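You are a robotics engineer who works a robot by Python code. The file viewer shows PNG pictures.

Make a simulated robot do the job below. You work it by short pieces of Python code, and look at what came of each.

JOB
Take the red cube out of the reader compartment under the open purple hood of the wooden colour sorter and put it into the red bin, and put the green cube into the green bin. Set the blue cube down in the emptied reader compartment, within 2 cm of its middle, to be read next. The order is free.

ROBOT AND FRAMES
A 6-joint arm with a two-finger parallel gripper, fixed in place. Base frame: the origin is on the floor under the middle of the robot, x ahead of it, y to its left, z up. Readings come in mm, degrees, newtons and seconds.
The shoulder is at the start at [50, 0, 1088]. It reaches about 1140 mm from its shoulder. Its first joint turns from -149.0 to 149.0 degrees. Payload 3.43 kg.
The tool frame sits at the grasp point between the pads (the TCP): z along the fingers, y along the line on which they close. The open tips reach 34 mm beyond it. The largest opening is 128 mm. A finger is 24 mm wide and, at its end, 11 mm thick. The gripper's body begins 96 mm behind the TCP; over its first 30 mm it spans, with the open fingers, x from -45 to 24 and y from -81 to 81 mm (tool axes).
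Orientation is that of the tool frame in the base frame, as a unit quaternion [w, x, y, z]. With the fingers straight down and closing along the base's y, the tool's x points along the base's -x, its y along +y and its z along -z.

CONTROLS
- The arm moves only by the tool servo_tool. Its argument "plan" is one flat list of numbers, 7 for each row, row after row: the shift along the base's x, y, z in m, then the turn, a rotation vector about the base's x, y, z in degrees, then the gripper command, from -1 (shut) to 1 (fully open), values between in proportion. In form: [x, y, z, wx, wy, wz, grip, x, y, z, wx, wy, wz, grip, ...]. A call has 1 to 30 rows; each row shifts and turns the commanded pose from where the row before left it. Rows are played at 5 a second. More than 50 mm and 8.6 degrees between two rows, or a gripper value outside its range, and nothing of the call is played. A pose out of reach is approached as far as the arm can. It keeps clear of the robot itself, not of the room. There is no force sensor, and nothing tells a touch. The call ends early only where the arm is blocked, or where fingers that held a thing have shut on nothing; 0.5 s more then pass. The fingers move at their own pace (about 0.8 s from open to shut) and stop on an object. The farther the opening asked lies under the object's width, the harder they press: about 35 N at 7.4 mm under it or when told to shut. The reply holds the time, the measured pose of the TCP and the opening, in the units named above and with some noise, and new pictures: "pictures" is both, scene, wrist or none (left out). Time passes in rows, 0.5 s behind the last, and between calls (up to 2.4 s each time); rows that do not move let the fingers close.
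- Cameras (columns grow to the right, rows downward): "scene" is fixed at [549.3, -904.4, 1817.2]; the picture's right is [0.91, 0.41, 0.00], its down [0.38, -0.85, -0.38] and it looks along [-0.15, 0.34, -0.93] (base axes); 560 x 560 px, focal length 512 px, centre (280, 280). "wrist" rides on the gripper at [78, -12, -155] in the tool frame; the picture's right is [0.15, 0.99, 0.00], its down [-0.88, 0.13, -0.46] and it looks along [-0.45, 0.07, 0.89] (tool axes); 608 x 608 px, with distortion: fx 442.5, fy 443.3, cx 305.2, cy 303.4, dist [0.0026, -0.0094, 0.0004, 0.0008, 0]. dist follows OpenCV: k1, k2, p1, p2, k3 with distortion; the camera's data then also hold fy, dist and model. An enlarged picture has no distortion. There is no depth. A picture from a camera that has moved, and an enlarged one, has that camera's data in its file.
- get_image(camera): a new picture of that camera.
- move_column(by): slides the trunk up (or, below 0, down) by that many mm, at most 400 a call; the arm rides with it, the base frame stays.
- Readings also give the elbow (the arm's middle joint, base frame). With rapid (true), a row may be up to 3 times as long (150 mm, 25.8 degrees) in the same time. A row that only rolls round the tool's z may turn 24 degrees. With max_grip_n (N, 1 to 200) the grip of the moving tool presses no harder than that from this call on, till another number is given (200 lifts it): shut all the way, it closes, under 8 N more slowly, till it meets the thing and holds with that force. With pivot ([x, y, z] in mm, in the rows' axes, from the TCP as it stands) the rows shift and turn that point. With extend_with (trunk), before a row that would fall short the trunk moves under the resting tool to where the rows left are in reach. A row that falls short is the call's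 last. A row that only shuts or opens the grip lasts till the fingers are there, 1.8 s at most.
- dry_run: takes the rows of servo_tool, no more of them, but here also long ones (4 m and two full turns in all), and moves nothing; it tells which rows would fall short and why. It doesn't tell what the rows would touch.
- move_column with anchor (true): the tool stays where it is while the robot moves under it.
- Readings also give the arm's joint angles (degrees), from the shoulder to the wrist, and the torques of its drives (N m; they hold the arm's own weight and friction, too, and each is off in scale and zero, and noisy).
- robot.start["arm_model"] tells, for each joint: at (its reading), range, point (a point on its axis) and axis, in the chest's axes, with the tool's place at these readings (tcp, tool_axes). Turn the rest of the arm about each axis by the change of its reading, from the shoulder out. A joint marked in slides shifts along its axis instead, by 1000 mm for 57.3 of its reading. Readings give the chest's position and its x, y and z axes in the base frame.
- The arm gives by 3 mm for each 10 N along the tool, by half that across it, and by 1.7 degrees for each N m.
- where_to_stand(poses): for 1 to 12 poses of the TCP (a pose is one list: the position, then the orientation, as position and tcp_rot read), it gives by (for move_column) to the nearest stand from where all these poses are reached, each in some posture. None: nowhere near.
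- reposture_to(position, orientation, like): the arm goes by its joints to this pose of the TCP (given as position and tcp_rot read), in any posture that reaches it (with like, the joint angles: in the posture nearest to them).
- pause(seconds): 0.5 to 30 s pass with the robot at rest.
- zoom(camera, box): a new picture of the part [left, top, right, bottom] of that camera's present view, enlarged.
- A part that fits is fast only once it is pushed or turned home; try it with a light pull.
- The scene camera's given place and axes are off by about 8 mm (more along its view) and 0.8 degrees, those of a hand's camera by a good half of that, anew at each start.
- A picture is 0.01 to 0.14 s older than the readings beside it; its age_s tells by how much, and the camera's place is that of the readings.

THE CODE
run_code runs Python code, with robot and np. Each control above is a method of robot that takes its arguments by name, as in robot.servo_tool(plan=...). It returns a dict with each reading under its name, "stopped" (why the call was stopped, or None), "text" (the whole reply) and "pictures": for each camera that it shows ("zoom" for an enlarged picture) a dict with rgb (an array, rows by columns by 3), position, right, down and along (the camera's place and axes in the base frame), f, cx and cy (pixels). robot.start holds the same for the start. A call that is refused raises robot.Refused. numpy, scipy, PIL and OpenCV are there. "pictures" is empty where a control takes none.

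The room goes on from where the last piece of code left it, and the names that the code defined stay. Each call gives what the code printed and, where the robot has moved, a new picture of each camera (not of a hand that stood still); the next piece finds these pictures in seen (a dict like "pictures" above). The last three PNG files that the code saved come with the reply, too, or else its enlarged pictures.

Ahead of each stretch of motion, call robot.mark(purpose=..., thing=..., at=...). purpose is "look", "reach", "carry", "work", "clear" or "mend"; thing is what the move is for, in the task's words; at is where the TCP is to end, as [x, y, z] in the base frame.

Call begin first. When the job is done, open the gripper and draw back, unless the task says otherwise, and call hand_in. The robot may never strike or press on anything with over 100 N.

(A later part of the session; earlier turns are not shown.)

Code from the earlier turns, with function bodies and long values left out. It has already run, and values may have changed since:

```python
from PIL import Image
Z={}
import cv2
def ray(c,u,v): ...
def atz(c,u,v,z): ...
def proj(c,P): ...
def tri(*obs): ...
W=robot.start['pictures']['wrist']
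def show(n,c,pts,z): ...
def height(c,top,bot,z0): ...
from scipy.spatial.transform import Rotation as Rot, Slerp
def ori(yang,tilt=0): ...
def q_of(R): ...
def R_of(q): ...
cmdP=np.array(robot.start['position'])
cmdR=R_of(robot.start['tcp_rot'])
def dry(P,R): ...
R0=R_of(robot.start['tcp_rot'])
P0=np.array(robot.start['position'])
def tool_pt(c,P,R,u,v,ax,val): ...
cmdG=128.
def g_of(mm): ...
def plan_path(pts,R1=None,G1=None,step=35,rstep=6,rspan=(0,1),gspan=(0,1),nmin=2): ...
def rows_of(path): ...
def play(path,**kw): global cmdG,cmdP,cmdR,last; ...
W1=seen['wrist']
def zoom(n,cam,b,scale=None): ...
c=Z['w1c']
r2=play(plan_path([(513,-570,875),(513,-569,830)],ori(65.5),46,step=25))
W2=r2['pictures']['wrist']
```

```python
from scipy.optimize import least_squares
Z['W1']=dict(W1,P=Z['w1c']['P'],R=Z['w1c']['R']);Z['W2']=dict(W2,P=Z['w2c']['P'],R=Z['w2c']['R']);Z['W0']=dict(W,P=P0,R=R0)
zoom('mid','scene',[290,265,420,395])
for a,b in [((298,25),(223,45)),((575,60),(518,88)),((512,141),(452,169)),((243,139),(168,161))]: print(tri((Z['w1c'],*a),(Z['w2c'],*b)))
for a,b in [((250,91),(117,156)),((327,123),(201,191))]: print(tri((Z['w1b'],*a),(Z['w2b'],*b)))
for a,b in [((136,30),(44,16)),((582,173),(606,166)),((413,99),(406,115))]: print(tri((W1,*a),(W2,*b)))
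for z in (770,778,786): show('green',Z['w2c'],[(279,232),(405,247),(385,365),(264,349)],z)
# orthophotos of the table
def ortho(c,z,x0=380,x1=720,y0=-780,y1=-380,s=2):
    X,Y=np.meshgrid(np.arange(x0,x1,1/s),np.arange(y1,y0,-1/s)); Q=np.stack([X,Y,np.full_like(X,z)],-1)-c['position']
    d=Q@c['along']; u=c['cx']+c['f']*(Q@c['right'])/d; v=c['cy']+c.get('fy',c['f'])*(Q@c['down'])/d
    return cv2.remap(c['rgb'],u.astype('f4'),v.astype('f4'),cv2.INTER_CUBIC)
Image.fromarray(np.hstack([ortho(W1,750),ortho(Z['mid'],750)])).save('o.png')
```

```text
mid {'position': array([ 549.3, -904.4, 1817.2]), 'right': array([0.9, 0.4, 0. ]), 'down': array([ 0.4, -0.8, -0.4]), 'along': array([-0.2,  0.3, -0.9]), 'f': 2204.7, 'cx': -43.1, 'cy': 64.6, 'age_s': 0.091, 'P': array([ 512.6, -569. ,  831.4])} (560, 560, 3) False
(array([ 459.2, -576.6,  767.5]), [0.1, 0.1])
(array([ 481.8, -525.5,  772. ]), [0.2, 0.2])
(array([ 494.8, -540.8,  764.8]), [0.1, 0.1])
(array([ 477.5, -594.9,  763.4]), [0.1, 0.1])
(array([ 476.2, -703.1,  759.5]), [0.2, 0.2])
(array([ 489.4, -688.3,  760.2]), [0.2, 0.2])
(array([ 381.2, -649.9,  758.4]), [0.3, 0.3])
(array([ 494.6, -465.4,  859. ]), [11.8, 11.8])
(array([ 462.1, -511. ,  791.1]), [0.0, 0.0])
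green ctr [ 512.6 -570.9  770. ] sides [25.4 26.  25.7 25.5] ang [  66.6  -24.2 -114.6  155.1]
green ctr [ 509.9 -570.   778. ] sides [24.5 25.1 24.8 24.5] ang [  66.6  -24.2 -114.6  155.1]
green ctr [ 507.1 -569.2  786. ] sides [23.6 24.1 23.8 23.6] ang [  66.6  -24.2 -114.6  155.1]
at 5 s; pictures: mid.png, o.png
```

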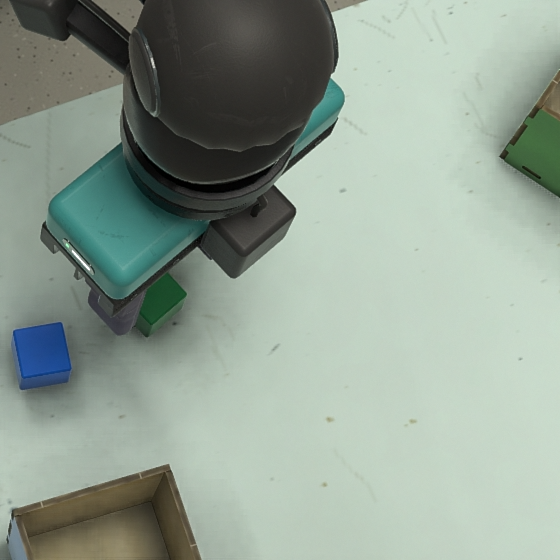

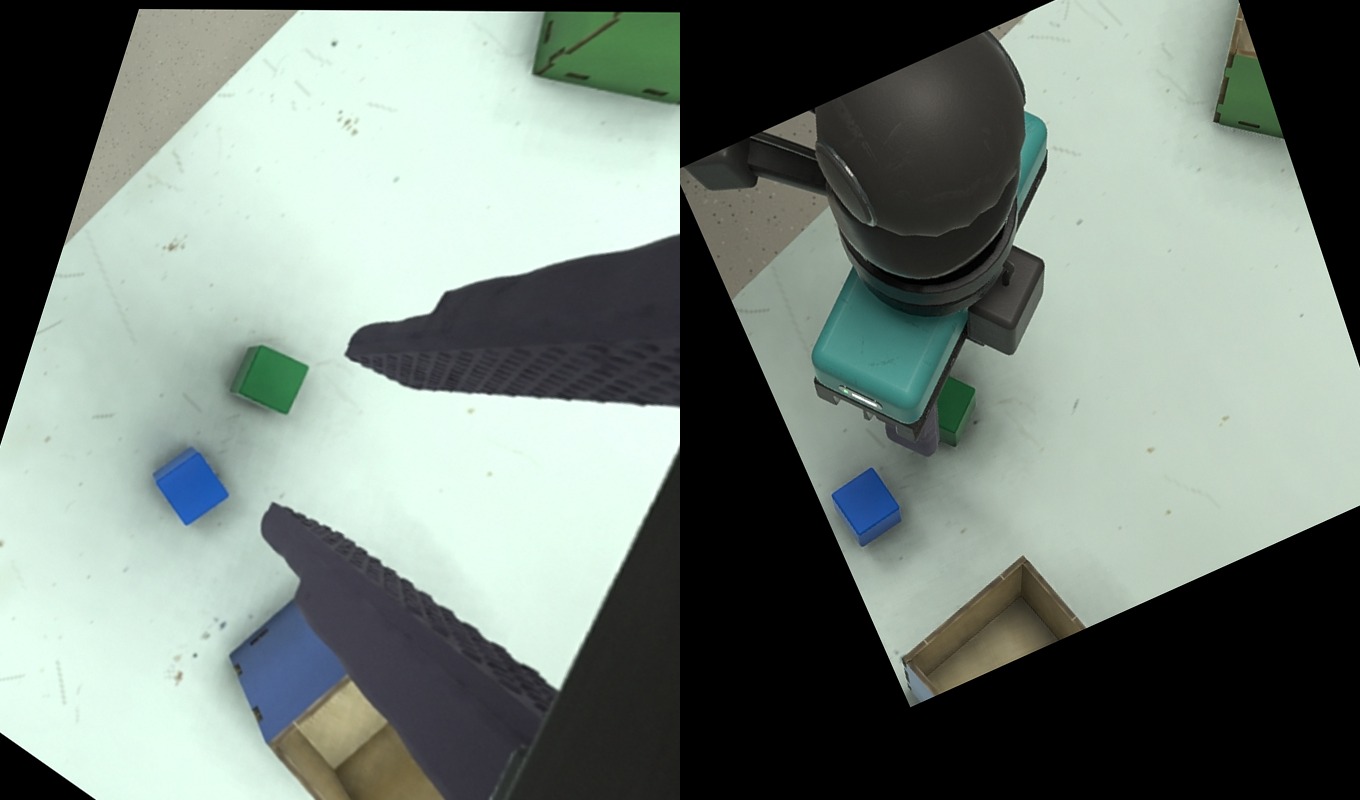

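```python
def quiet_zoom(n,cam,b):
    r=robot.zoom(camera=cam,box=b); Z[n]=r['pictures']['zoom']; Z[n]['P']=np.array(last['position']);Z[n]['R']=R_of(last['tcp_rot'])
def undist(c):
    K=np.array([[c['f'],0,c['cx']],[0,c['fy'],c['cy']],[0,0,1]]); d=dict(c); d['rgb']=cv2.undistort(c['rgb'],K,np.array(c['dist'],float)); d.pop('dist'); return d
for n in ('W0','W1','W2'): Z[n+'u']=undist(Z[n])
quiet_zoom('sl','scene',[0,320,160,480]);quiet_zoom('sm','scene',[140,280,300,440])
GROUP={'W0':'0','W0u':'0','W1':'1','W1u':'1','w1c':'1','w1b':'1','W2':'2','W2u':'2','w2c':'2','w2b':'2'}
PAR={'scene':np.zeros(6),'mount':np.zeros(6),'T':np.array([753.])}
def cam(n,par=None):
    par=par or PAR; c=Z[n]; d=dict(c); A=np.c_[c['right'],c['down'],c['along']]; p=np.array(c['position'],float)
    if n in GROUP:
        m=par['mount']; v=par.get('v'+GROUP[n],np.zeros(6))
        p=p+c['R'].apply(m[:3]); A=Rot.from_rotvec(c['R'].apply(m[3:]),degrees=True).as_matrix()@A
        Rv=Rot.from_rotvec(v[3:],degrees=True).as_matrix(); p=c['P']+v[:3]+Rv@(p-c['P']); A=Rv@A
    else:
        m=par['scene']; p=p+m[:3]; A=Rot.from_rotvec(m[3:],degrees=True).as_matrix()@A
    d.update(position=p,right=A[:,0],down=A[:,1],along=A[:,2]); return d
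PAR['scene'][3]=1.0
def tablemask(o):
    h=cv2.GaussianBlur(o,(0,0),3).astype(float); m=(h[...,1]>120)&(h[...,1]>=h[...,0]+2)&(h[...,1]>=h[...,2])&(h[...,1]-h[...,0]<45)
    return cv2.erode(m.astype('u1'),np.ones((37,37),'u1'))
def match(a,b,box=(-50,950,-1100,-250),s=1.5,sr=16):
    T=PAR['T'][0]; ca,cb=cam(a),cam(b); oa,ob=ortho(ca,T,*box,s),ortho(cb,T,*box,s)
    m=tablemask(oa)&tablemask(ob)
    def hp(o):
        g=o.astype('f4').mean(2); return (cv2.GaussianBlur(g,(0,0),1.0)/(cv2.GaussianBlur(g,(0,0),4)+1)-1)*100
    ha,hb=hp(oa),hp(ob); pts=cv2.goodFeaturesToTrack(ha,60,0.01,18,mask=m,blockSize=7); out=[]
    if pts is None: return out
    for x,y in pts[:,0].astype(int):
        h=11; t=ha[y-h:y+h+1,x-h:x+h+1]; w=hb[y-h-sr:y+h+sr+1,x-h-sr:x+h+sr+1]
        if w.shape!=(2*(h+sr)+1,)*2: continue
        r=cv2.matchTemplate(w,t,cv2.TM_CCOEFF_NORMED); j,i=np.unravel_index(r.argmax(),r.shape)
        if r.max()<0.8 or min(i,j)==0 or max(i,j)==2*sr: continue
        f=lambda a,b,c:0.5*(a-c)/(a-2*b+c)
        dx=i-sr+f(*r[j,i-1:i+2]);dy=j-sr+f(*r[j-1:j+2,i])
        A=[box[0]+x/s,box[3]-y/s,T];B=[box[0]+(x+dx)/s,box[3]-(y+dy)/s,T]
        out.append((a,proj(ca,A),b,proj(cb,B)))
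    return out
FREE=[]
for a,b in zip([(116,135),(176,126),(186,181),(125,192)],[(104,77),(204,152),(137,248),(39,176)]): FREE.append([('cubes',*a),('w1c',*b)])
for a,b,c_ in zip([(240,87),(285,51),(323,92),(280,129)],[(356,197),(473,210),(454,325),(341,312)],[(279,232),(405,247),(385,365),(264,349)]): FREE.append([('cubes',*a),('w1c',*b),('w2c',*c_)])
for a,b in [((116,347),(166,265)),((172,540),(59,516))]: FREE.append([('cubes',*a),('w1b',*b)])
# fingertip corners: view, pixel, side, half opening
TIPS=[('w1c',(158,337),-1,24,1),('w1c',(494,384),1,24,1),('W0',(160.5,218),-1,64,1),('W0',(448,259),1,64,1),('W0',(161,266),-1,64,-1),('W0',(435,303),1,64,-1)]
Z['fing']['P']=P0;Z['fing']['R']=R0
TIPS+=[('fing',(965/2,535/2),1,64,-1),('fing',(870/2,493/2),1,64,1),('fing',(625/2,1029/2),-1,64,-1)]
PAR['tip']=np.array([12,1.,34])
def BA(M):
    for g in set(GROUP.values()): PAR.setdefault('v'+g,np.zeros(6))
    keys=list(PAR); sz=np.cumsum([0]+[len(PAR[k]) for k in keys])
    un=lambda x:{k:x[sz[i]:sz[i+1]].copy() for i,k in enumerate(keys)}
    names=set([m[0] for m in M]+[m[2] for m in M]+[o[0] for f in FREE for o in f]+[t[0] for t in TIPS])
    def res(x,parts=False):
        p=un(x); C={n:cam(n,p) for n in names}; T=p['T'][0]
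        r1=np.array([(atz(C[a],*ua,T)-atz(C[b],*ub,T))[:2]/0.4 for a,ua,b,ub in M]).ravel()
        r1=np.sign(r1)*np.sqrt(4*np.log1p(r1**2/4))
        r2=[]
        for f in FREE:
            X,_=tri(*[(C[n],u,v) for n,u,v in f])
            for n,u,v in f:
                q,d=ray(C[n],u,v); r2+=list(np.cross(X-q,d)/0.4)
        r3=[]
        for n,uv,sd,h,sx in TIPS:
            c=Z[n]; v=p['v'+GROUP.get(n,'0')]
            X=c['P']+v[:3]+Rot.from_rotvec(v[3:],degrees=True).apply(c['R'].apply([sx*p['tip'][0],sd*(h+p['tip'][1]),p['tip'][2]]))
            q,d=ray(C[n],*uv); r3+=list(np.cross(X-q,d)/0.5)
        r4=[*(p['scene']/[8,8,10,.8,.8,.8]),*(p['mount']/[3,3,4,.5,.5,.5]),*((p['tip']-[12,1,34])/[.4,.7,.5])]
        for k in keys:
            if k[0]=='v': r4+=list(p[k]/[.5,.5,.5,.15,.15,.15])
        if parts: return [np.round(np.sqrt(np.mean(np.square(r))),2) for r in (r1,r2,r3,r4)]
        return np.r_[r1,r2,r3,r4]
    s=least_squares(res,np.concatenate([PAR[k] for k in keys]),max_nfev=25); PAR.update(un(s.x))
    sd=un(np.sqrt(np.diag(np.linalg.inv(s.jac.T@s.jac))))
    print('rms',res(s.x,True))
    for k in keys: print(k,np.array2string(PAR[k],precision=2),np.array2string(sd[k],precision=2))
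M=[]
for a,b in [('W1u','W2u'),('w1c','w2c'),('W1u','mid'),('W1u','cubes'),('W1u','sm'),('W2u','cubes'),('W0u','sl'),('W0u','sm'),('W1u','all')]:
    m=match(a,b); print(a,b,len(m)); M+=m
BA(M)
T=PAR['T'][0]
for f in FREE: print(tri(*[(cam(n),u,v) for n,u,v in f]))
Image.fromarray(np.hstack([ortho(cam('W1u'),T),ortho(cam('all'),T)])).save('o.png')
```

```text
W1u W2u 28
w1c w2c 3
W1u mid 11
W1u cubes 10
W1u sm 15
W2u cubes 7
W0u sl 9
W0u sm 3
W1u all 31
rms [np.float64(0.46), np.float64(0.36), np.float64(0.47), np.float64(0.49)]
scene [-4.43  3.    0.9   0.77 -0.58  0.76] [2.67 2.42 1.73 0.12 0.14 0.11]
mount [-2.97  1.77  1.99  0.02 -0.03 -0.08] [0.54 0.46 0.83 0.11 0.12 0.11]
T [751.14] [1.22]
tip [11.75  1.07 33.97] [0.18 0.22 0.5 ]
v0 [ 0.06  0.15 -0.01  0.06  0.05  0.05] [0.49 0.48 0.46 0.1  0.12 0.1 ]
v2 [-0.11  0.27 -0.41 -0.02  0.03 -0.01] [0.36 0.37 0.36 0.1  0.11 0.09]
v1 [ 0.07 -0.43  0.42 -0.05 -0.03  0.04] [0.36 0.36 0.35 0.1  0.1  0.09]
(array([ 459.4, -616.6,  774.3]), [0.2, 0.2])
(array([ 479.7, -602.5,  773.3]), [0.4, 0.4])
(array([ 493.3, -622.4,  775.3]), [0.0, 0.0])
(array([ 473. , -636.7,  774.1]), [0.6, 0.6])
(array([ 497.5, -575.7,  773.9]), [0.1, 0.1, 0.1])
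(array([ 508. , -552.9,  772.1]), [0.3, 0.2, 0.2])
(array([ 529.8, -563.3,  775.2]), [0.1, 0.1, 0.1])
(array([ 519.6, -585.8,  775.3]), [0.1, 0.1, 0.1])
(array([ 497.8, -706.4,  825. ]), [0.0, 0.0])
(array([ 546.4, -762.4,  823.9]), [0.3, 0.3])
at 5 s; pictures: o.png
```

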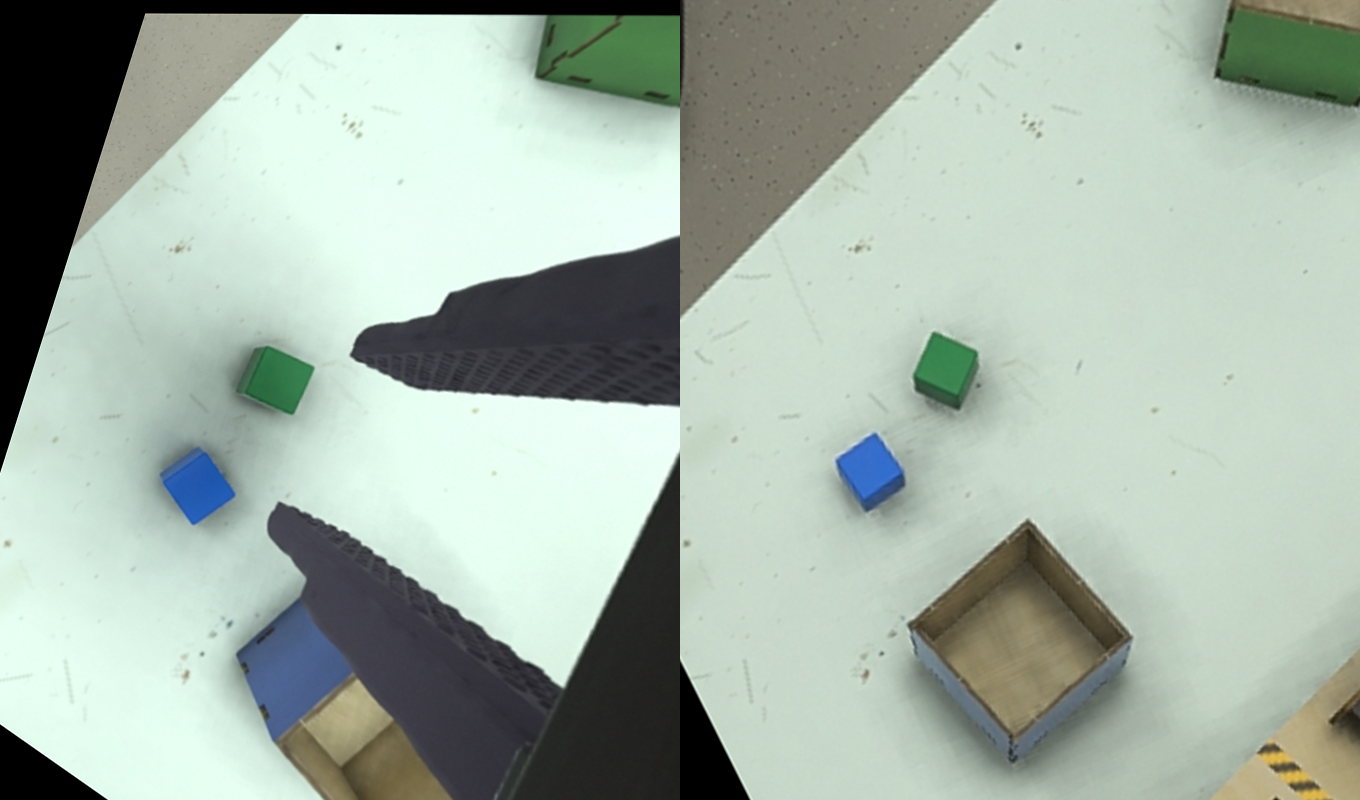

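```python
GB=show('greenbin',cam('greenbin'),[(248,110),(427,222),(321,379),(144,263)],825).mean(0)
RB=show('redbin',cam('redbin'),[(278,97),(428,268),(245,444),(93,266)],825).mean(0)
print(height(cam('greenbin'),(321,379),(265,444),T),height(cam('redbin'),(426,270),(470,291),T))
# inner floor: corner of the rim inside -> floor corner
print('floor',height(cam('greenbin'),(356,289),(418,224),825),height(cam('redbin'),(166,285),(104,264),825),height(cam('redbin'),(311,151),(275,106),825))
path=plan_path([(513.9,-569.4,790.5)],ori(65.8),48,step=15)
path+=[(path[-1][0],path[-1][1],48),(path[-1][0],path[-1][1],0)]
r3=play(path,max_grip_n=18)
```

```text
greenbin ctr [ 690.8 -390.9  825. ] sides [73.6 75.  72.2 74.4] ang [ -11.4 -102.4  168.1   78.7]
redbin ctr [ 262.4 -923.4  825. ] sides [74.9 73.4 75.3 74. ] ang [ -20.  -109.6  160.5   70. ]
(array([ 719. , -433.2,  821.5]), array([ 720.3, -433.7,  751.1])) (array([ 309.2, -902.4,  822.5]), array([ 309.2, -902.1,  751.1]))
floor (array([ 731. , -363.4,  758.5]), array([ 731.9, -363.7,  825. ])) (array([ 217.2, -943.4,  756.9]), array([ 217.2, -943.5,  825. ])) (array([ 240. , -885.1,  762.3]), array([ 240.4, -878.8,  825. ]))
t: 7.5
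position: [514.0, -569.2, 791.9]
tcp_rot: [-0.001, 0.211, 0.978, 0.002]
opening: 24.2
joint angles: [50.8, 86.0, 0.0, 12.5, 0.1, -86.2, -26.5]
joint torques: [1.49, 21.29, -1.81, -2.11, 0.16, -0.18, -0.29]
elbow: [455.2, -492.2, 1041.6]
joints allow a turn about the tool's z of: [190.0, -140.0]
trunk travel left (down, up): [-563.0, 147.0]
chest position: [-0.9, -0.5, 1088.5]
chest axes: [[1.0, 0.0002, 0.0001], [-0.0002, 1.0, 0.0], [-0.0001, 0.0, 1.0]]
stopped None err [0.1 0.2 1.4] [ 0.2  0.1 -0.1]
at 8 s; pictures: scene, wrist
```

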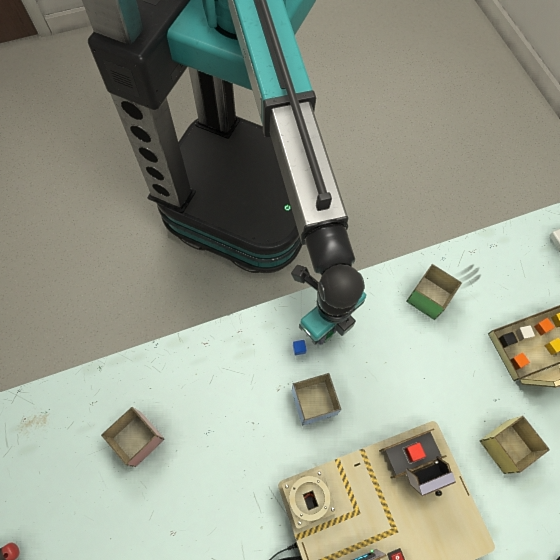

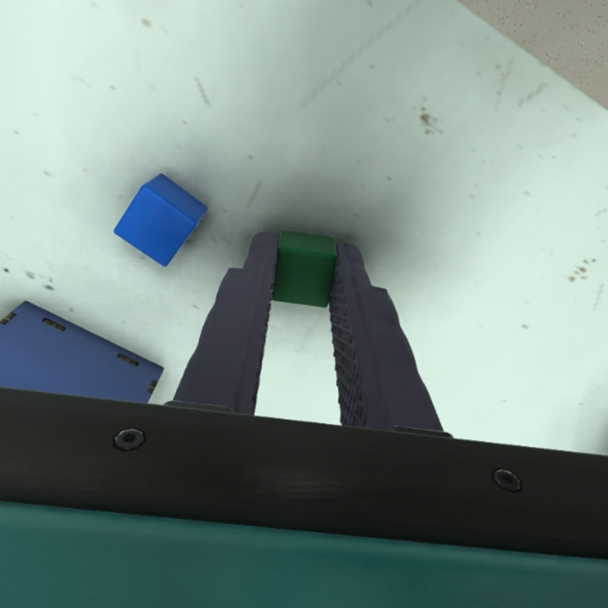

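```python
def addview(g,r):
    n='W'+g; Z[n]=dict(r['pictures']['wrist'],P=np.array(r['position']),R=R_of(r['tcp_rot'])); Z[n+'u']=undist(Z[n]); GROUP[n]=g;GROUP[n+'u']=g
addview('3',r3)
c=cam('W3')
for uv in [(252,240),(243,267),(228,269),(207,320),(174,400),(358,247),(371,286),(387,290),(412,348),(443,431)]: print(uv,tool_pt(c,c['P'],c['R'],*uv,0,11))
robot.mark(purpose='carry',thing='green cube',at=[691,-391,800])
r4=play(plan_path([(514,-569,930),(600,-480,925),(691,-391,950),(691,-391,885)],ori(78.3),0,step=40,rspan=(.2,.9)))
addview('4',r4)
zoom('w4','wrist',[170,130,450,410]);GROUP['w4']='4'
```

```text
(252, 240) [ 11.  -22.8  23.1]
(243, 267) [ 11.  -22.8  -6.3]
(228, 269) [ 11.  -27.7  -9.8]
(207, 320) [ 11.  -27.8 -46.3]
(174, 400) [ 11.  -27.9 -80.4]
(358, 247) [11.  23.5 33.6]
(371, 286) [11.  23.9 -7.4]
(387, 290) [11.  29.6 -9. ]
(412, 348) [ 11.   30.6 -47.1]
(443, 431) [ 11.   30.3 -80.2]
t: 10.4
position: [690.8, -390.8, 884.9]
tcp_rot: [0.0, 0.103, 0.995, -0.001]
opening: 24.1
joint angles: [31.4, 93.3, 0.0, 13.3, -0.1, -93.3, -19.6]
joint torques: [1.01, 22.02, -2.02, 1.52, 0.21, -0.11, -0.23]
elbow: [607.5, -338.4, 1125.6]
joints allow a turn about the tool's z of: [190.0, -150.0]
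trunk travel left (down, up): [-563.0, 147.0]
chest position: [-0.9, -0.5, 1088.5]
chest axes: [[1.0, 0.0001, 0.0001], [-0.0001, 1.0, 0.0], [-0.0001, 0.0, 1.0]]
stopped None err [-0.2  0.2 -0.1] [-0.1  0.  -0.1]
w4 {'position': array([ 613.1, -386.8, 1041.1]), 'right': array([ 0.1,  1. , -0. ]), 'down': array([ 0.9, -0.1,  0.5]), 'along': array([ 0.5, -0. , -0.9]), 'f': 960.7, 'cx': 293.8, 'cy': 376.5, 'age_s': 0.034, 'P': array([ 690.8, -390.8,  884.9])} (608, 608, 3) False
at 10 s; pictures: scene, wrist, w4.png
```

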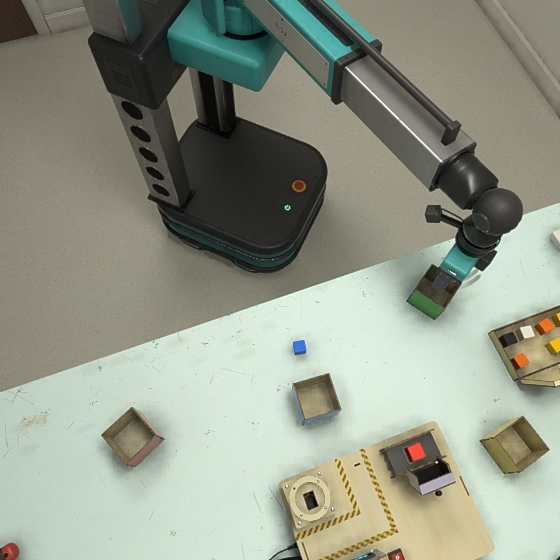

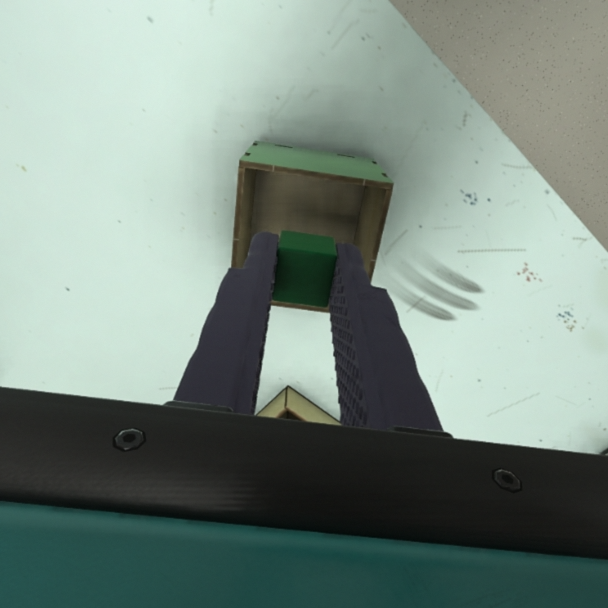

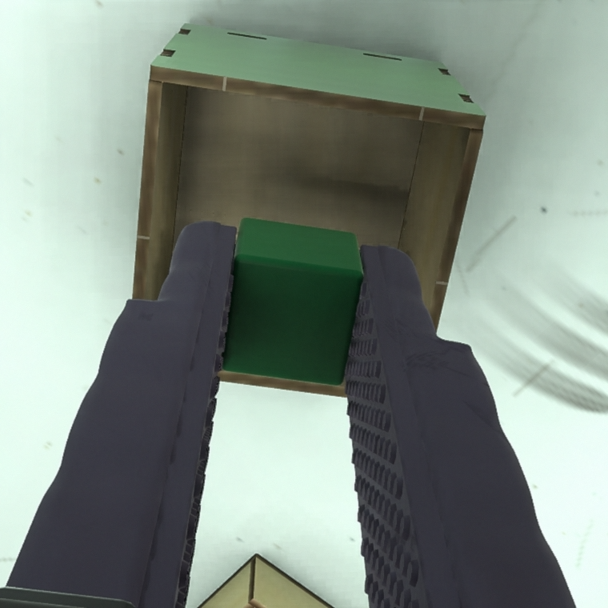

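```python
FREE+=[[('greenbin',248,110),('w4',486,116)],[('greenbin',144,263),('w4',150,66)]]
for a,b in [('W3u','W2u'),('W3u','W1u'),('W4u','W1u'),('W4u','all'),('W4u','greenbin')]:
    m=match(a,b,sr=8); print(a,b,len(m)); M+=m
BA(M);T=PAR['T'][0]
for f in FREE[-2:]: print(tri(*[(cam(n),u,v) for n,u,v in f]))
c=cam('w4')
for z in (822,825):
  for uv in [(162,82),(470,129),(143,297),(432,320),(222,372),(342,385)]: print(z,uv,c['R'].inv().apply(atz(c,*uv,z)-c['P']))
for z in (754,757,760):
  print(z,[c['R'].inv().apply(atz(c,*uv,z)-c['P']) for uv in [(186,92),(175,220),(422,128),(400,238)]])
```

```text
W3u W2u 20
W3u W1u 18
W4u W1u 5
W4u all 23
W4u greenbin 18
rms [np.float64(0.48), np.float64(0.37), np.float64(0.46), np.float64(0.68)]
scene [-4.82  1.68  2.99  0.77 -0.62  0.62] [2.17 1.77 1.41 0.09 0.11 0.08]
mount [-3.38  1.81  2.05 -0.02  0.08  0.03] [0.45 0.39 0.81 0.09 0.1  0.09]
T [749.66] [1.]
tip [11.73  1.09 33.98] [0.17 0.21 0.5 ]
v0 [-0.05  0.4   0.16  0.06  0.07  0.  ] [0.47 0.46 0.45 0.09 0.11 0.09]
v2 [ 0.49  0.11 -0.87 -0.08 -0.02 -0.03] [0.27 0.27 0.27 0.09 0.09 0.07]
v1 [ 0.64 -0.63  0.17 -0.13 -0.1   0.01] [0.29 0.28 0.27 0.09 0.09 0.07]
v4 [-0.78  0.19  0.54  0.09  0.15 -0.02] [0.4  0.38 0.32 0.1  0.12 0.07]
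v3 [-0.29 -0.07 -0.01  0.05 -0.02  0.03] [0.27 0.27 0.3  0.11 0.1  0.07]
(array([ 664.4, -345.7,  821.5]), [0.2, 0.2])
(array([ 649.3, -419.4,  822.3]), [0.3, 0.3])
822 (162, 82) [ 32.  -33.6  63. ]
822 (470, 129) [31.9 35.8 62.8]
822 (143, 297) [-19.5 -33.8  63. ]
822 (432, 320) [-15.1  37.2  62.8]
822 (222, 372) [-37.1 -12.4  62.9]
822 (342, 385) [-36.2  18.3  62.9]
825 (162, 82) [ 32.6 -33.3  60. ]
825 (470, 129) [32.5 35.2 59.8]
825 (143, 297) [-18.2 -33.5  60. ]
825 (432, 320) [-13.9  36.6  59.8]
825 (222, 372) [-35.5 -12.4  59.9]
825 (342, 385) [-34.7  17.9  59.9]
754 [array([ 17.1, -33.6, 131. ]), array([-21.7, -33.3, 131. ]), array([ 17.1,  36.2, 130.8]), array([-17.2,  36.5, 130.8])]
757 [array([ 17.7, -33.4, 128. ]), array([-20.7, -33. , 128. ]), array([ 17.7,  35.7, 127.8]), array([-16.2,  36. , 127.8])]
760 [array([ 18.3, -33.1, 125. ]), array([-19.7, -32.8, 125. ]), array([ 18.3,  35.2, 124.8]), array([-15.3,  35.5, 124.8])]
at 10 s; pictures: none, as the robot has not moved
```

```python
G=c['P']+c['R'].apply([-2.0,0.9,0]); print(G)
robot.mark(purpose='carry',thing='green cube',at=[float(G[0]),float(G[1]),798])
r5=play(plan_path([(G[0],G[1],870),(G[0],G[1],850),(G[0],G[1],798)],step=22))
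robot.mark(purpose='clear',thing='green cube',at=[float(G[0]),float(G[1]),890])
r6=play([(cmdP,cmdR,30)])
```

```text
[ 692.9 -390.3  884.9]
t: 12.1
position: [692.4, -390.2, 798.2]
tcp_rot: [0.0, 0.103, 0.995, -0.001]
opening: 24.1
joint angles: [31.3, 86.8, 0.0, 13.4, -0.1, -86.8, -19.5]
joint torques: [1.35, 22.16, -2.05, -1.23, 0.15, -0.07, -0.21]
elbow: [608.8, -336.3, 1051.1]
joints allow a turn about the tool's z of: [190.0, -150.0]
trunk travel left (down, up): [-563.0, 147.0]
chest position: [-0.9, -0.5, 1088.5]
chest axes: [[1.0, 0.0001, 0.0001], [-0.0001, 1.0, 0.0], [-0.0001, 0.0, 1.0]]
stopped None err [-0.5  0.1  0.2] [-0.1  0.  -0.1]
t: 12.8
position: [692.5, -390.2, 798.1]
tcp_rot: [0.0, 0.103, 0.995, -0.001]
opening: 30.0
joint angles: [31.3, 86.8, 0.0, 13.4, -0.1, -86.7, -19.5]
joint torques: [1.11, 21.71, -2.07, -1.68, 0.18, -0.14, -0.2]
elbow: [608.8, -336.3, 1051.1]
joints allow a turn about the tool's z of: [190.0, -150.0]
trunk travel left (down, up): [-563.0, 147.0]
chest position: [-0.9, -0.5, 1088.5]
chest axes: [[1.0, 0.0001, 0.0001], [-0.0001, 1.0, 0.0], [-0.0001, 0.0, 1.0]]
stopped None err [-0.4  0.1  0.1] [-0.1  0.  -0.1]
at 13 s; pictures: scene, wrist
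```

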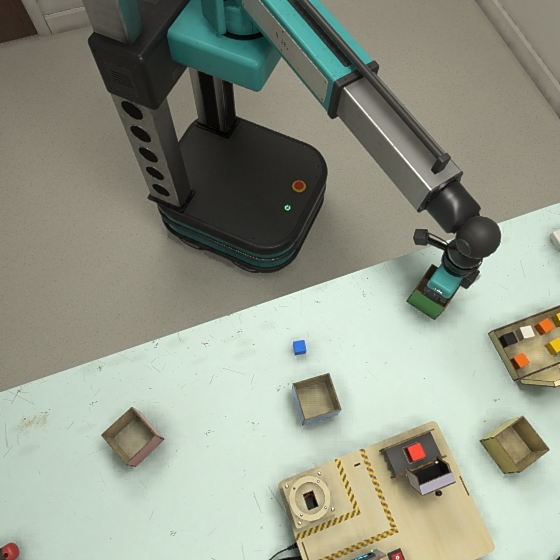

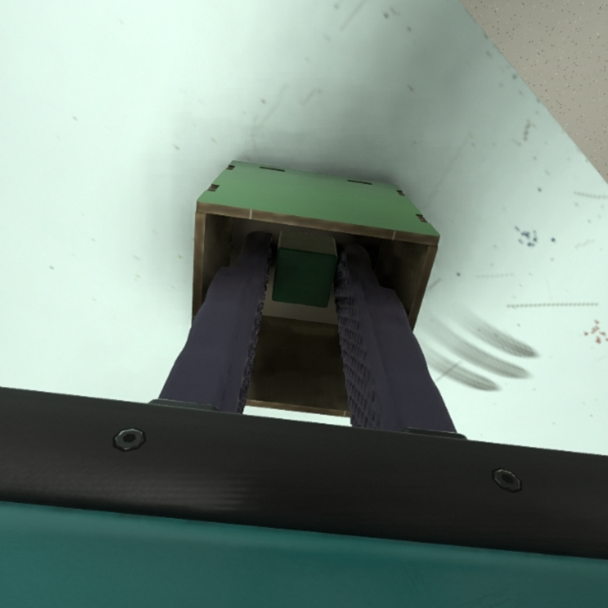

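```python
from scipy.special import comb
def flow(lead,ctrl,tail=None,R1=None,G1=None,step=40,slow=20,rstep=6):
    """straight to lead, Bezier over ctrl (turning and gripping there), straight to tail; smooth speed"""
    A=cmdP; Lp=np.array(lead,float); C=np.array([Lp]+[np.array(p,float) for p in ctrl]); s=np.linspace(0,1,300); n=len(C)-1
    B=sum(comb(n,i)*(s**i*(1-s)**(n-i))[:,None]*C[i] for i in range(n+1))
    pts=np.vstack([np.linspace(A,Lp,50)[:-1],B]+([np.linspace(C[-1],np.array(tail,float),50)[1:]] if tail is not None else []))
    L=np.r_[0,np.cumsum(np.linalg.norm(np.diff(pts,axis=0),axis=1))]; l0,l1=L[49],L[348]
    R1=cmdR if R1 is None else R1; G1=cmdG if G1 is None else G1
    ang=np.degrees((R1*cmdR.inv()).magnitude()); vmax=min(step,rstep*(l1-l0)/max(ang*1.25,1e-3))
    v=np.minimum(vmax,np.sqrt(slow**2+2*7*np.maximum(0,np.minimum(L-l0,l1-L))))
    v=np.minimum(v,np.sqrt(25+2*7*np.minimum(L,L[-1]-L)))
    t=np.r_[0,np.cumsum(np.diff(L)/(0.5*(v[1:]+v[:-1])))]; N=min(30,int(np.ceil(t[-1])))
    sl=Slerp([0,1],Rot.concatenate([cmdR,R1])); out=[]
    for k in np.arange(1,N+1)/N:
        l=np.interp(k*t[-1],t,L); f=float(np.clip((l-l0)/(l1-l0),0,1)); f=min(1.,0.5*f+0.5*(3*f*f-2*f**3))
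        out.append((np.array([np.interp(l,L,pts[:,j]) for j in range(3)]),sl(f),cmdG+(G1-cmdG)*f))
    return out
for z in (830,850,870): show('red',cam('reader'),[(191,191),(254,168),(285,236),(220,262)],z)
RC=show('red',cam('reader'),[(191,191),(254,168),(285,236),(220,262)],850).mean(0)-[0,0,12.5]
RR=ori(44.5,30); zr=RR.apply([0,0,1]); pre=RC-zr*160; print(pre)
robot.mark(purpose='reach',thing='red cube',at=[float(x) for x in RC-zr*30])
path=flow((cmdP[0],cmdP[1],872),[(cmdP[0],cmdP[1],980),(670,-540,1020),pre-zr*50,pre],None,RR,50)
print(len(path),robot.dry_run(plan=rows_of(path))['text'])
r7=play(path); addview('7',r7)
zoom('w7','wrist',[170,60,450,340]);GROUP['w7']='7'
zoom('gb2','scene',[390,245,485,340])
```

```text
red ctr [ 758.1 -727.6  830. ] sides [25.2 25.1 26.  25.7] ang [  43.4  -44.7 -135.2  133.3]
red ctr [ 753.8 -731.2  850. ] sides [24.7 24.6 25.5 25.2] ang [  43.4  -44.7 -135.2  133.3]
red ctr [ 749.5 -734.7  870. ] sides [24.1 24.1 25.  24.6] ang [  43.4  -44.7 -135.2  133.3]
red ctr [ 753.8 -731.2  850. ] sides [24.7 24.6 25.5 25.2] ang [  43.4  -44.7 -135.2  133.3]
[ 697.7 -674.1  976.1]
17 every row is in reach
t: 16.8
position: [696.4, -675.3, 976.7]
tcp_rot: [0.238, 0.373, 0.892, -0.097]
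opening: 51.3
joint angles: [46.4, 97.2, 0.0, 17.2, 0.8, -67.4, -1.1]
joint torques: [1.09, 23.91, -2.06, 3.72, 0.15, 0.53, -0.21]
elbow: [538.9, -515.5, 1177.2]
joints allow a turn about the tool's z of: [170.0, -170.0]
trunk travel left (down, up): [-563.0, 147.0]
chest position: [-0.9, -0.5, 1088.5]
chest axes: [[1.0, 0.0001, 0.0001], [-0.0001, 1.0, 0.0], [-0.0001, 0.0, 1.0]]
stopped None err [-1.3 -1.2  0.6] [ 0.3 -0.   0.2]
w7 {'position': array([ 586.3, -581. , 1074.3]), 'right': array([ 0.6,  0.8, -0.1]), 'down': array([ 0.5, -0.3,  0.8]), 'along': array([ 0.6, -0.5, -0.5]), 'f': 959.9, 'cx': 293.9, 'cy': 528.3, 'age_s': 0.045, 'P': array([ 696.4, -675.3,  976.7])} (608, 608, 3) False
gb2 {'position': array([ 549.3, -904.4, 1817.2]), 'right': array([0.9, 0.4, 0. ]), 'down': array([ 0.4, -0.8, -0.4]), 'along': array([-0.2,  0.3, -0.9]), 'f': 3016.9, 'cx': -648.4, 'cy': 206.3, 'age_s': 0.065, 'P': array([ 696.4, -675.3,  976.7])} (560, 560, 3) False
at 17 s; pictures: scene, wrist, w7.png, gb2.png
```

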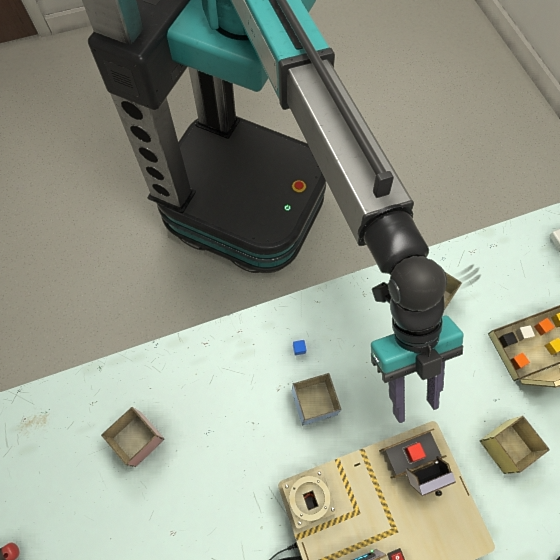

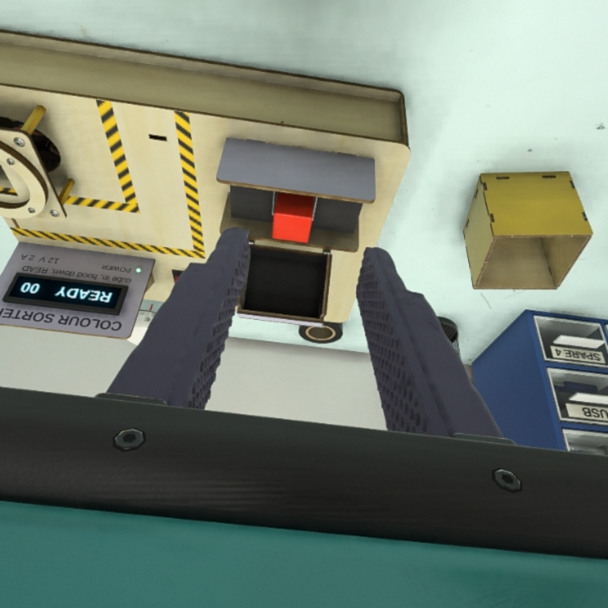

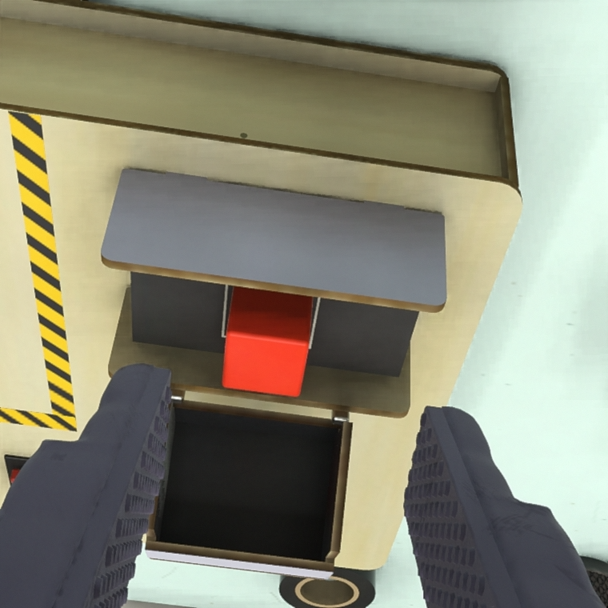

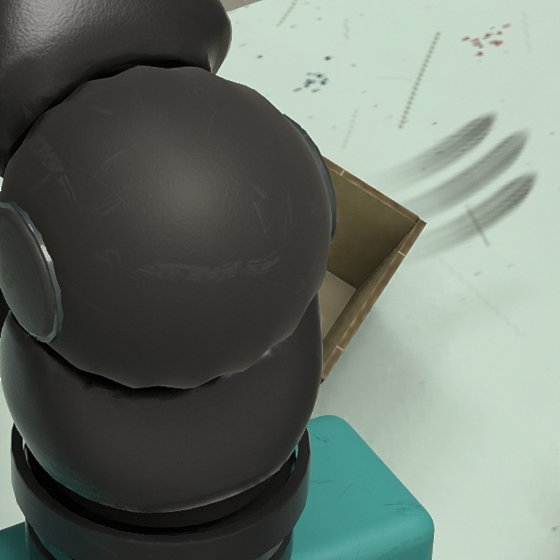

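```python
zoom('w7z','wrist',[205,125,385,305]);GROUP['w7z']='7'
zoom('rd2','scene',[372,412,465,505])
new=[[('reader',*a),('w7',*b)] for a,b in zip([(191,191),(254,168),(285,236),(220,262)],[(226,332),(309,342),(301,396),(222,387)])]
FREE+=new
for a,b in [('W7u','all')]:
    m=match(a,b,box=(500,1100,-900,-400),sr=8); print(a,b,len(m)); M+=m
BA(M);T=PAR['T'][0]
X=np.array([tri(*[(cam(n),u,v) for n,u,v in f])[0] for f in new]);print(X,X.mean(0))
RT=X.mean(0); a=np.radians(44.5); U=np.array([np.cos(a),np.sin(a),0]); O=np.array([np.sin(a),-np.cos(a),0])
def loc(P): return np.array([(P-RT)@U,(P-RT)@O,P[2]])
for n,a,b in [('floor back left',(133,331),(133,341)),('front wall right top',(326,96),(446,305)),('front wall left bottom',(46,206),(122,168)),('back wall right top',(388,230),(409,414)),('hood top left',(250,386),(147,549)),('hood top right',(420,317),(333,570)),('hood low left',(184,299),(170,403)),('hood low right',(342,234),(352,423)),('hood peak left',(265,433),(147,557))]:
    P,e=tri((cam('reader'),*a),(cam('w7'),*b)); print(n,loc(P),e)
```

```text
w7z {'position': array([ 586.3, -581. , 1074.3]), 'right': array([ 0.6,  0.8, -0.1]), 'down': array([ 0.5, -0.3,  0.8]), 'along': array([ 0.6, -0.5, -0.5]), 'f': 1493.4, 'cx': 338.6, 'cy': 601.8, 'age_s': 0.045, 'P': array([ 696.4, -675.3,  976.7])} (608, 608, 3) False
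rd2 {'position': array([ 549.3, -904.4, 1817.2]), 'right': array([0.9, 0.4, 0. ]), 'down': array([ 0.4, -0.8, -0.4]), 'along': array([-0.2,  0.3, -0.9]), 'f': 3081.8, 'cx': -554.0, 'cy': -794.8, 'age_s': 0.065, 'P': array([ 696.4, -675.3,  976.7])} (560, 560, 3) False
W7u all 4
rms [np.float64(0.48), np.float64(0.36), np.float64(0.46), np.float64(0.66)]
scene [-5.64  0.92  2.91  0.8  -0.64  0.58] [2.   1.61 1.29 0.09 0.1  0.07]
mount [-3.44  1.75  1.84 -0.04  0.11  0.05] [0.45 0.38 0.74 0.08 0.09 0.08]
T [749.78] [0.96]
tip [11.72  1.1  33.9 ] [0.17 0.21 0.48]
v0 [-0.09  0.43  0.2   0.08  0.05  0.01] [0.46 0.46 0.44 0.09 0.11 0.09]
v2 [ 0.45  0.04 -0.87 -0.1  -0.03 -0.05] [0.25 0.26 0.27 0.09 0.09 0.07]
v1 [ 0.59 -0.73  0.16 -0.14 -0.1  -0.01] [0.27 0.27 0.26 0.08 0.08 0.06]
v4 [-0.7   0.06  0.61  0.08  0.13 -0.05] [0.4  0.36 0.32 0.1  0.11 0.07]
v3 [-0.34 -0.13 -0.03  0.04 -0.03  0.01] [0.26 0.26 0.3  0.11 0.1  0.07]
v7 [ 0.11  0.32 -0.07  0.05  0.07  0.06] [0.42 0.44 0.47 0.11 0.1  0.12]
[[ 731.4 -735.   871.2]
 [ 749.4 -718.   869.8]
 [ 766.8 -734.8  870. ]
 [ 748.8 -752.6  870.8]] [ 749.1 -735.1  870.5]
floor back left [-44.7  23.6 846. ] [0.0, 0.0]
front wall right top [ 50.5 -25.4 860.1] [0.1, 0.1]
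front wall left bottom [-51.4 -25.1 820.5] [0.3, 0.3]
back wall right top [ 50.4  22.9 861.8] [0.3, 0.3]
hood top left [-30.3  48.6 911.8] [0.4, 0.4]
hood top right [ 31.3  48.4 911.2] [0.1, 0.1]
hood low left [-29.2  19.1 874. ] [1.0, 1.0]
hood low right [ 30.7  18.1 873.3] [0.1, 0.1]
hood peak left [-30.8  63.4 906.1] [0.1, 0.1]
at 17 s; pictures: w7z.png, rd2.png
```

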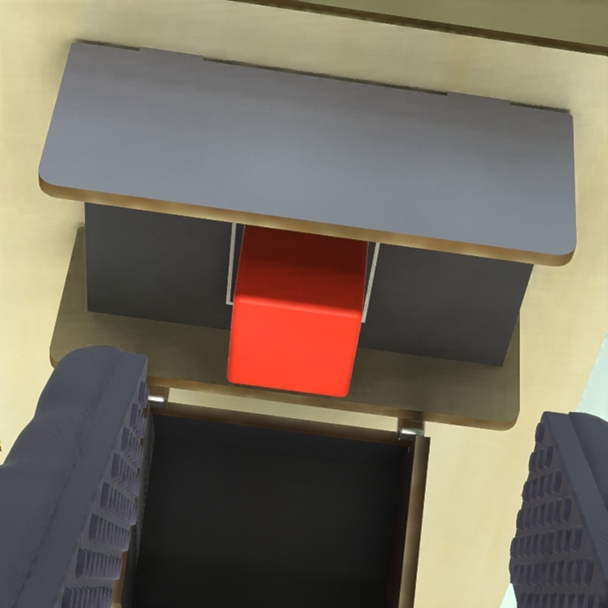

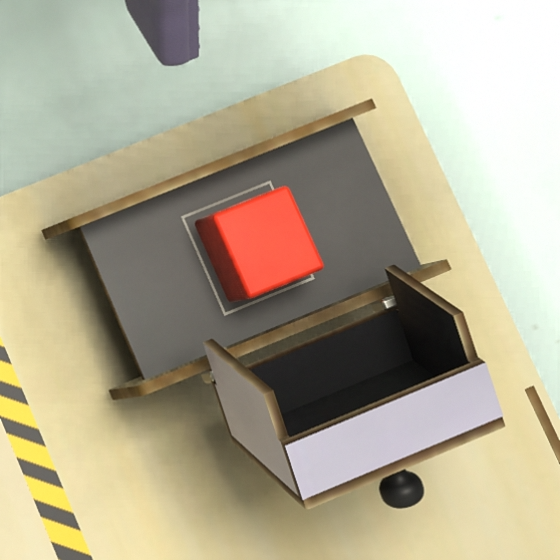

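```python
FL=846.
MK=show('mark',cam('rd2'),[(182,217),(271,182),(314,277),(225,314)],FL).mean(0)
FC=show('floor',cam('rd2'),[(81,229),(353,119),(421,266),(144,378)],FL).mean(0)
print(loc(MK),loc(FC))
tipR=np.array([RT[0],RT[1],FL+10.5])+2.5*O; PR=tipR-34*zr; print(PR)
robot.mark(purpose='reach',thing='red cube',at=[float(x) for x in PR])
path=plan_path([PR-zr*85,PR-zr*60,PR-zr*30,PR],RR,46,step=22,gspan=(0,.3))
print(robot.dry_run(plan=rows_of(path))['text'])
r8=play(path); addview('8',r8)
zoom('w8','wrist',[190,150,430,390]);GROUP['w8']='8'
zoom('rd3','scene',[372,402,465,495])
```

```text
mark ctr [ 749.3 -735.   846. ] sides [29.9 29.1 29.8 29.5] ang [  44.7  -44.9 -134.6  135.3]
floor ctr [ 749.9 -734.7  846. ] sides [91.9 45.4 92.  44.8] ang [  45.2  -45.  -135.2  134.9]
[  0.2   0.1 846. ] [  0.9   0.3 846. ]
[ 738.9 -724.8  885.9]
every row is in reach
t: 18.7
position: [739.0, -726.4, 885.2]
tcp_rot: [0.238, 0.373, 0.892, -0.097]
opening: 46.9
joint angles: [46.7, 90.7, 0.0, 20.5, 1.0, -60.9, -1.5]
joint torques: [1.28, 26.34, -1.68, 0.59, 0.21, 0.41, -0.26]
elbow: [582.7, -569.1, 1098.1]
joints allow a turn about the tool's z of: [170.0, -170.0]
trunk travel left (down, up): [-563.0, 147.0]
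chest position: [-1.0, -0.5, 1088.5]
chest axes: [[1.0, 0.0, 0.0002], [0.0, 1.0, 0.0], [-0.0002, 0.0, 1.0]]
stopped None err [ 0.1 -1.6 -0.7] [ 0.3 -0.   0.2]
w8 {'position': array([ 628.4, -631.1,  982.1]), 'right': array([ 0.6,  0.8, -0.1]), 'down': array([ 0.5, -0.3,  0.8]), 'along': array([ 0.6, -0.5, -0.5]), 'f': 1120.7, 'cx': 292.0, 'cy': 388.5, 'age_s': 0.027, 'P': array([ 739. , -726.4,  885.2])} (608, 608, 3) False
rd3 {'position': array([ 549.3, -904.4, 1817.2]), 'right': array([0.9, 0.4, 0. ]), 'down': array([ 0.4, -0.8, -0.4]), 'along': array([-0.2,  0.3, -0.9]), 'f': 3081.8, 'cx': -554.0, 'cy': -734.6, 'age_s': 0.113, 'P': array([ 739. , -726.4,  885.2])} (560, 560, 3) False
at 19 s; pictures: scene, wrist, w8.png, rd3.png
```

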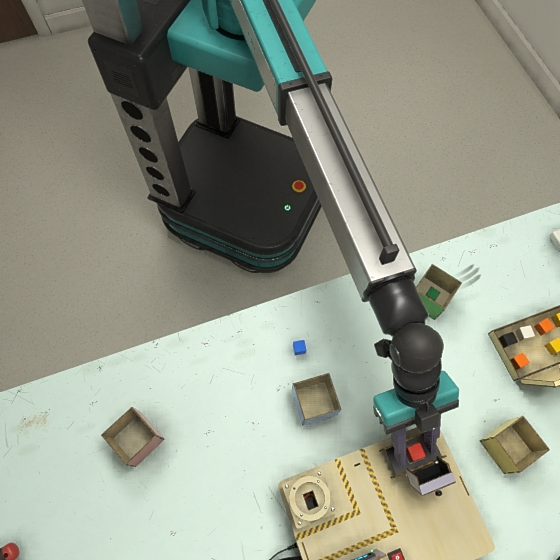

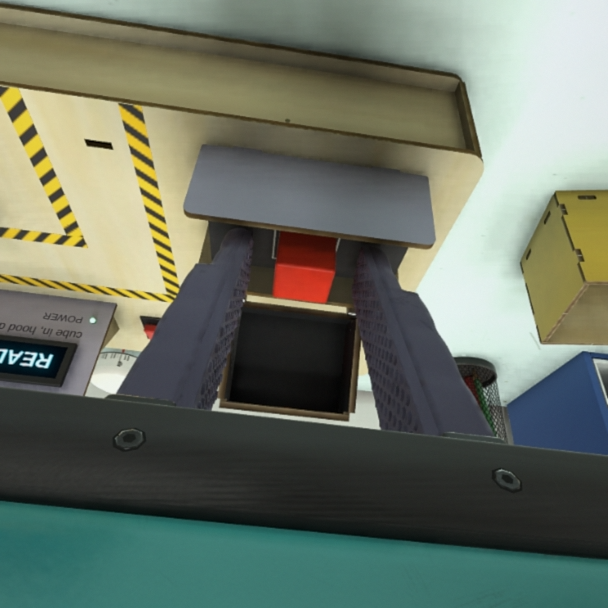

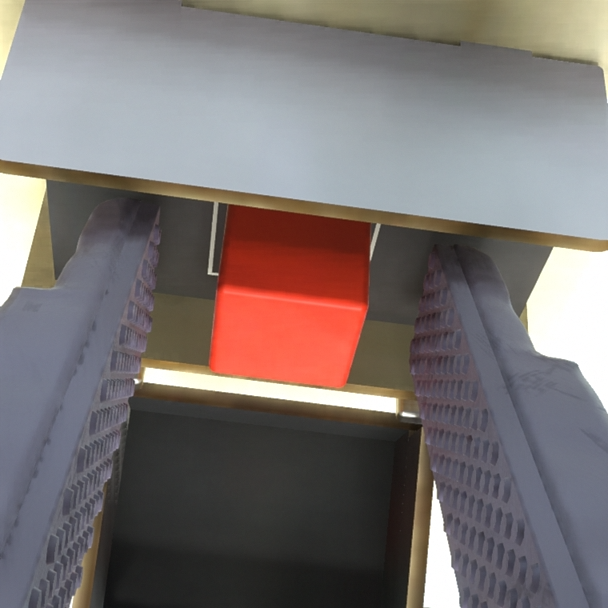

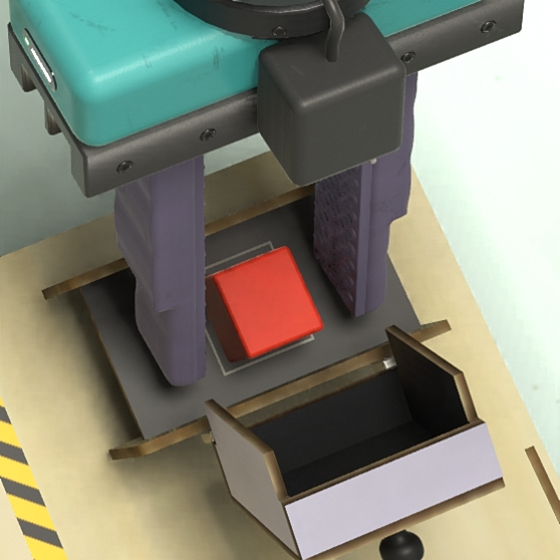

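```python
r9=play([(cmdP,cmdR,0)],max_grip_n=18); addview('9',r9)
RB=show('redbin',cam('redbin'),[(278,97),(428,268),(245,444),(93,266)],822).mean(0)
print('floor',height(cam('redbin'),(166,285),(104,264),822))
cube_in_tool=R_of(r9['tcp_rot']).inv().apply(np.array([RT[0],RT[1],FL+12.5])-np.array(r9['position'])); print(cube_in_tool); cube_in_tool[1]=0
R_rb=ori(-20,30); O2=np.array([np.sin(np.radians(-20)),-np.cos(np.radians(-20)),0])
def tcp_for(C,R): return np.array(C,float)-R.apply(cube_in_tool)
preRB=tcp_for(np.array([RB[0],RB[1],822+20+12.5])-8*O2,R_rb); endRB=tcp_for(np.array([RB[0],RB[1],756+12.5])+15.5*O2,R_rb)
up=np.array([0,0,1.])-0.25*O; lead=cmdP+up*45
path=flow(lead,[lead+up*70,(500,-770,1000),preRB+np.array([0,0,110])-25*O2,preRB],None,R_rb,0,step=45)
print(len(path),robot.dry_run(plan=rows_of(path+[(endRB,R_rb,0)]))['text']); print(np.array([p[0] for p in path]))
```

```text
t: 20.2
position: [739.3, -726.3, 884.9]
tcp_rot: [0.238, 0.373, 0.891, -0.097]
opening: 24.4
joint angles: [46.7, 90.7, 0.0, 20.5, 1.0, -60.8, -1.5]
joint torques: [0.73, 25.64, -1.96, -0.22, 0.22, 0.41, -0.23]
elbow: [583.0, -565.5, 1097.2]
joints allow a turn about the tool's z of: [170.0, -170.0]
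trunk travel left (down, up): [-563.0, 147.0]
chest position: [-0.9, -0.5, 1088.5]
chest axes: [[1.0, 0.0, 0.0001], [0.0, 1.0, 0.0], [-0.0001, 0.0, 1.0]]
stopped None err [ 0.4 -1.5 -1. ] [ 0.3 -0.1  0.1]
redbin ctr [ 260.9 -924.2  822. ] sides [75.2 73.7 75.7 74.4] ang [ -20.2 -109.8  160.3   69.8]
floor (array([ 215.4, -944.1,  753.3]), array([ 215.4, -944.3,  822. ]))
[ 1.7  0.7 29.4]
20 every row is in reach
[[ 737.5 -723.3  894. ]
 [ 735.  -720.7  908.6]
 [ 731.6 -717.3  927.6]
 [ 723.  -715.4  947.3]
 [ 699.9 -719.   963.5]
 [ 667.4 -727.2  974.6]
 [ 629.2 -738.8  981.8]
 [ 590.6 -751.8  985.7]
 [ 552.1 -765.7  987.2]
 [ 513.9 -780.3  986.8]
 [ 475.9 -795.6  984.7]
 [ 438.4 -811.5  980.6]
 [ 401.5 -828.   974.5]
 [ 365.3 -845.1  965.6]
 [ 330.9 -862.5  952.9]
 [ 303.2 -877.8  937.3]
 [ 284.1 -889.8  919.8]
 [ 273.5 -897.9  902.6]
 [ 269.2 -902.3  888.9]
 [ 268.2 -904.3  880.9]]
at 20 s; pictures: scene, wrist
```

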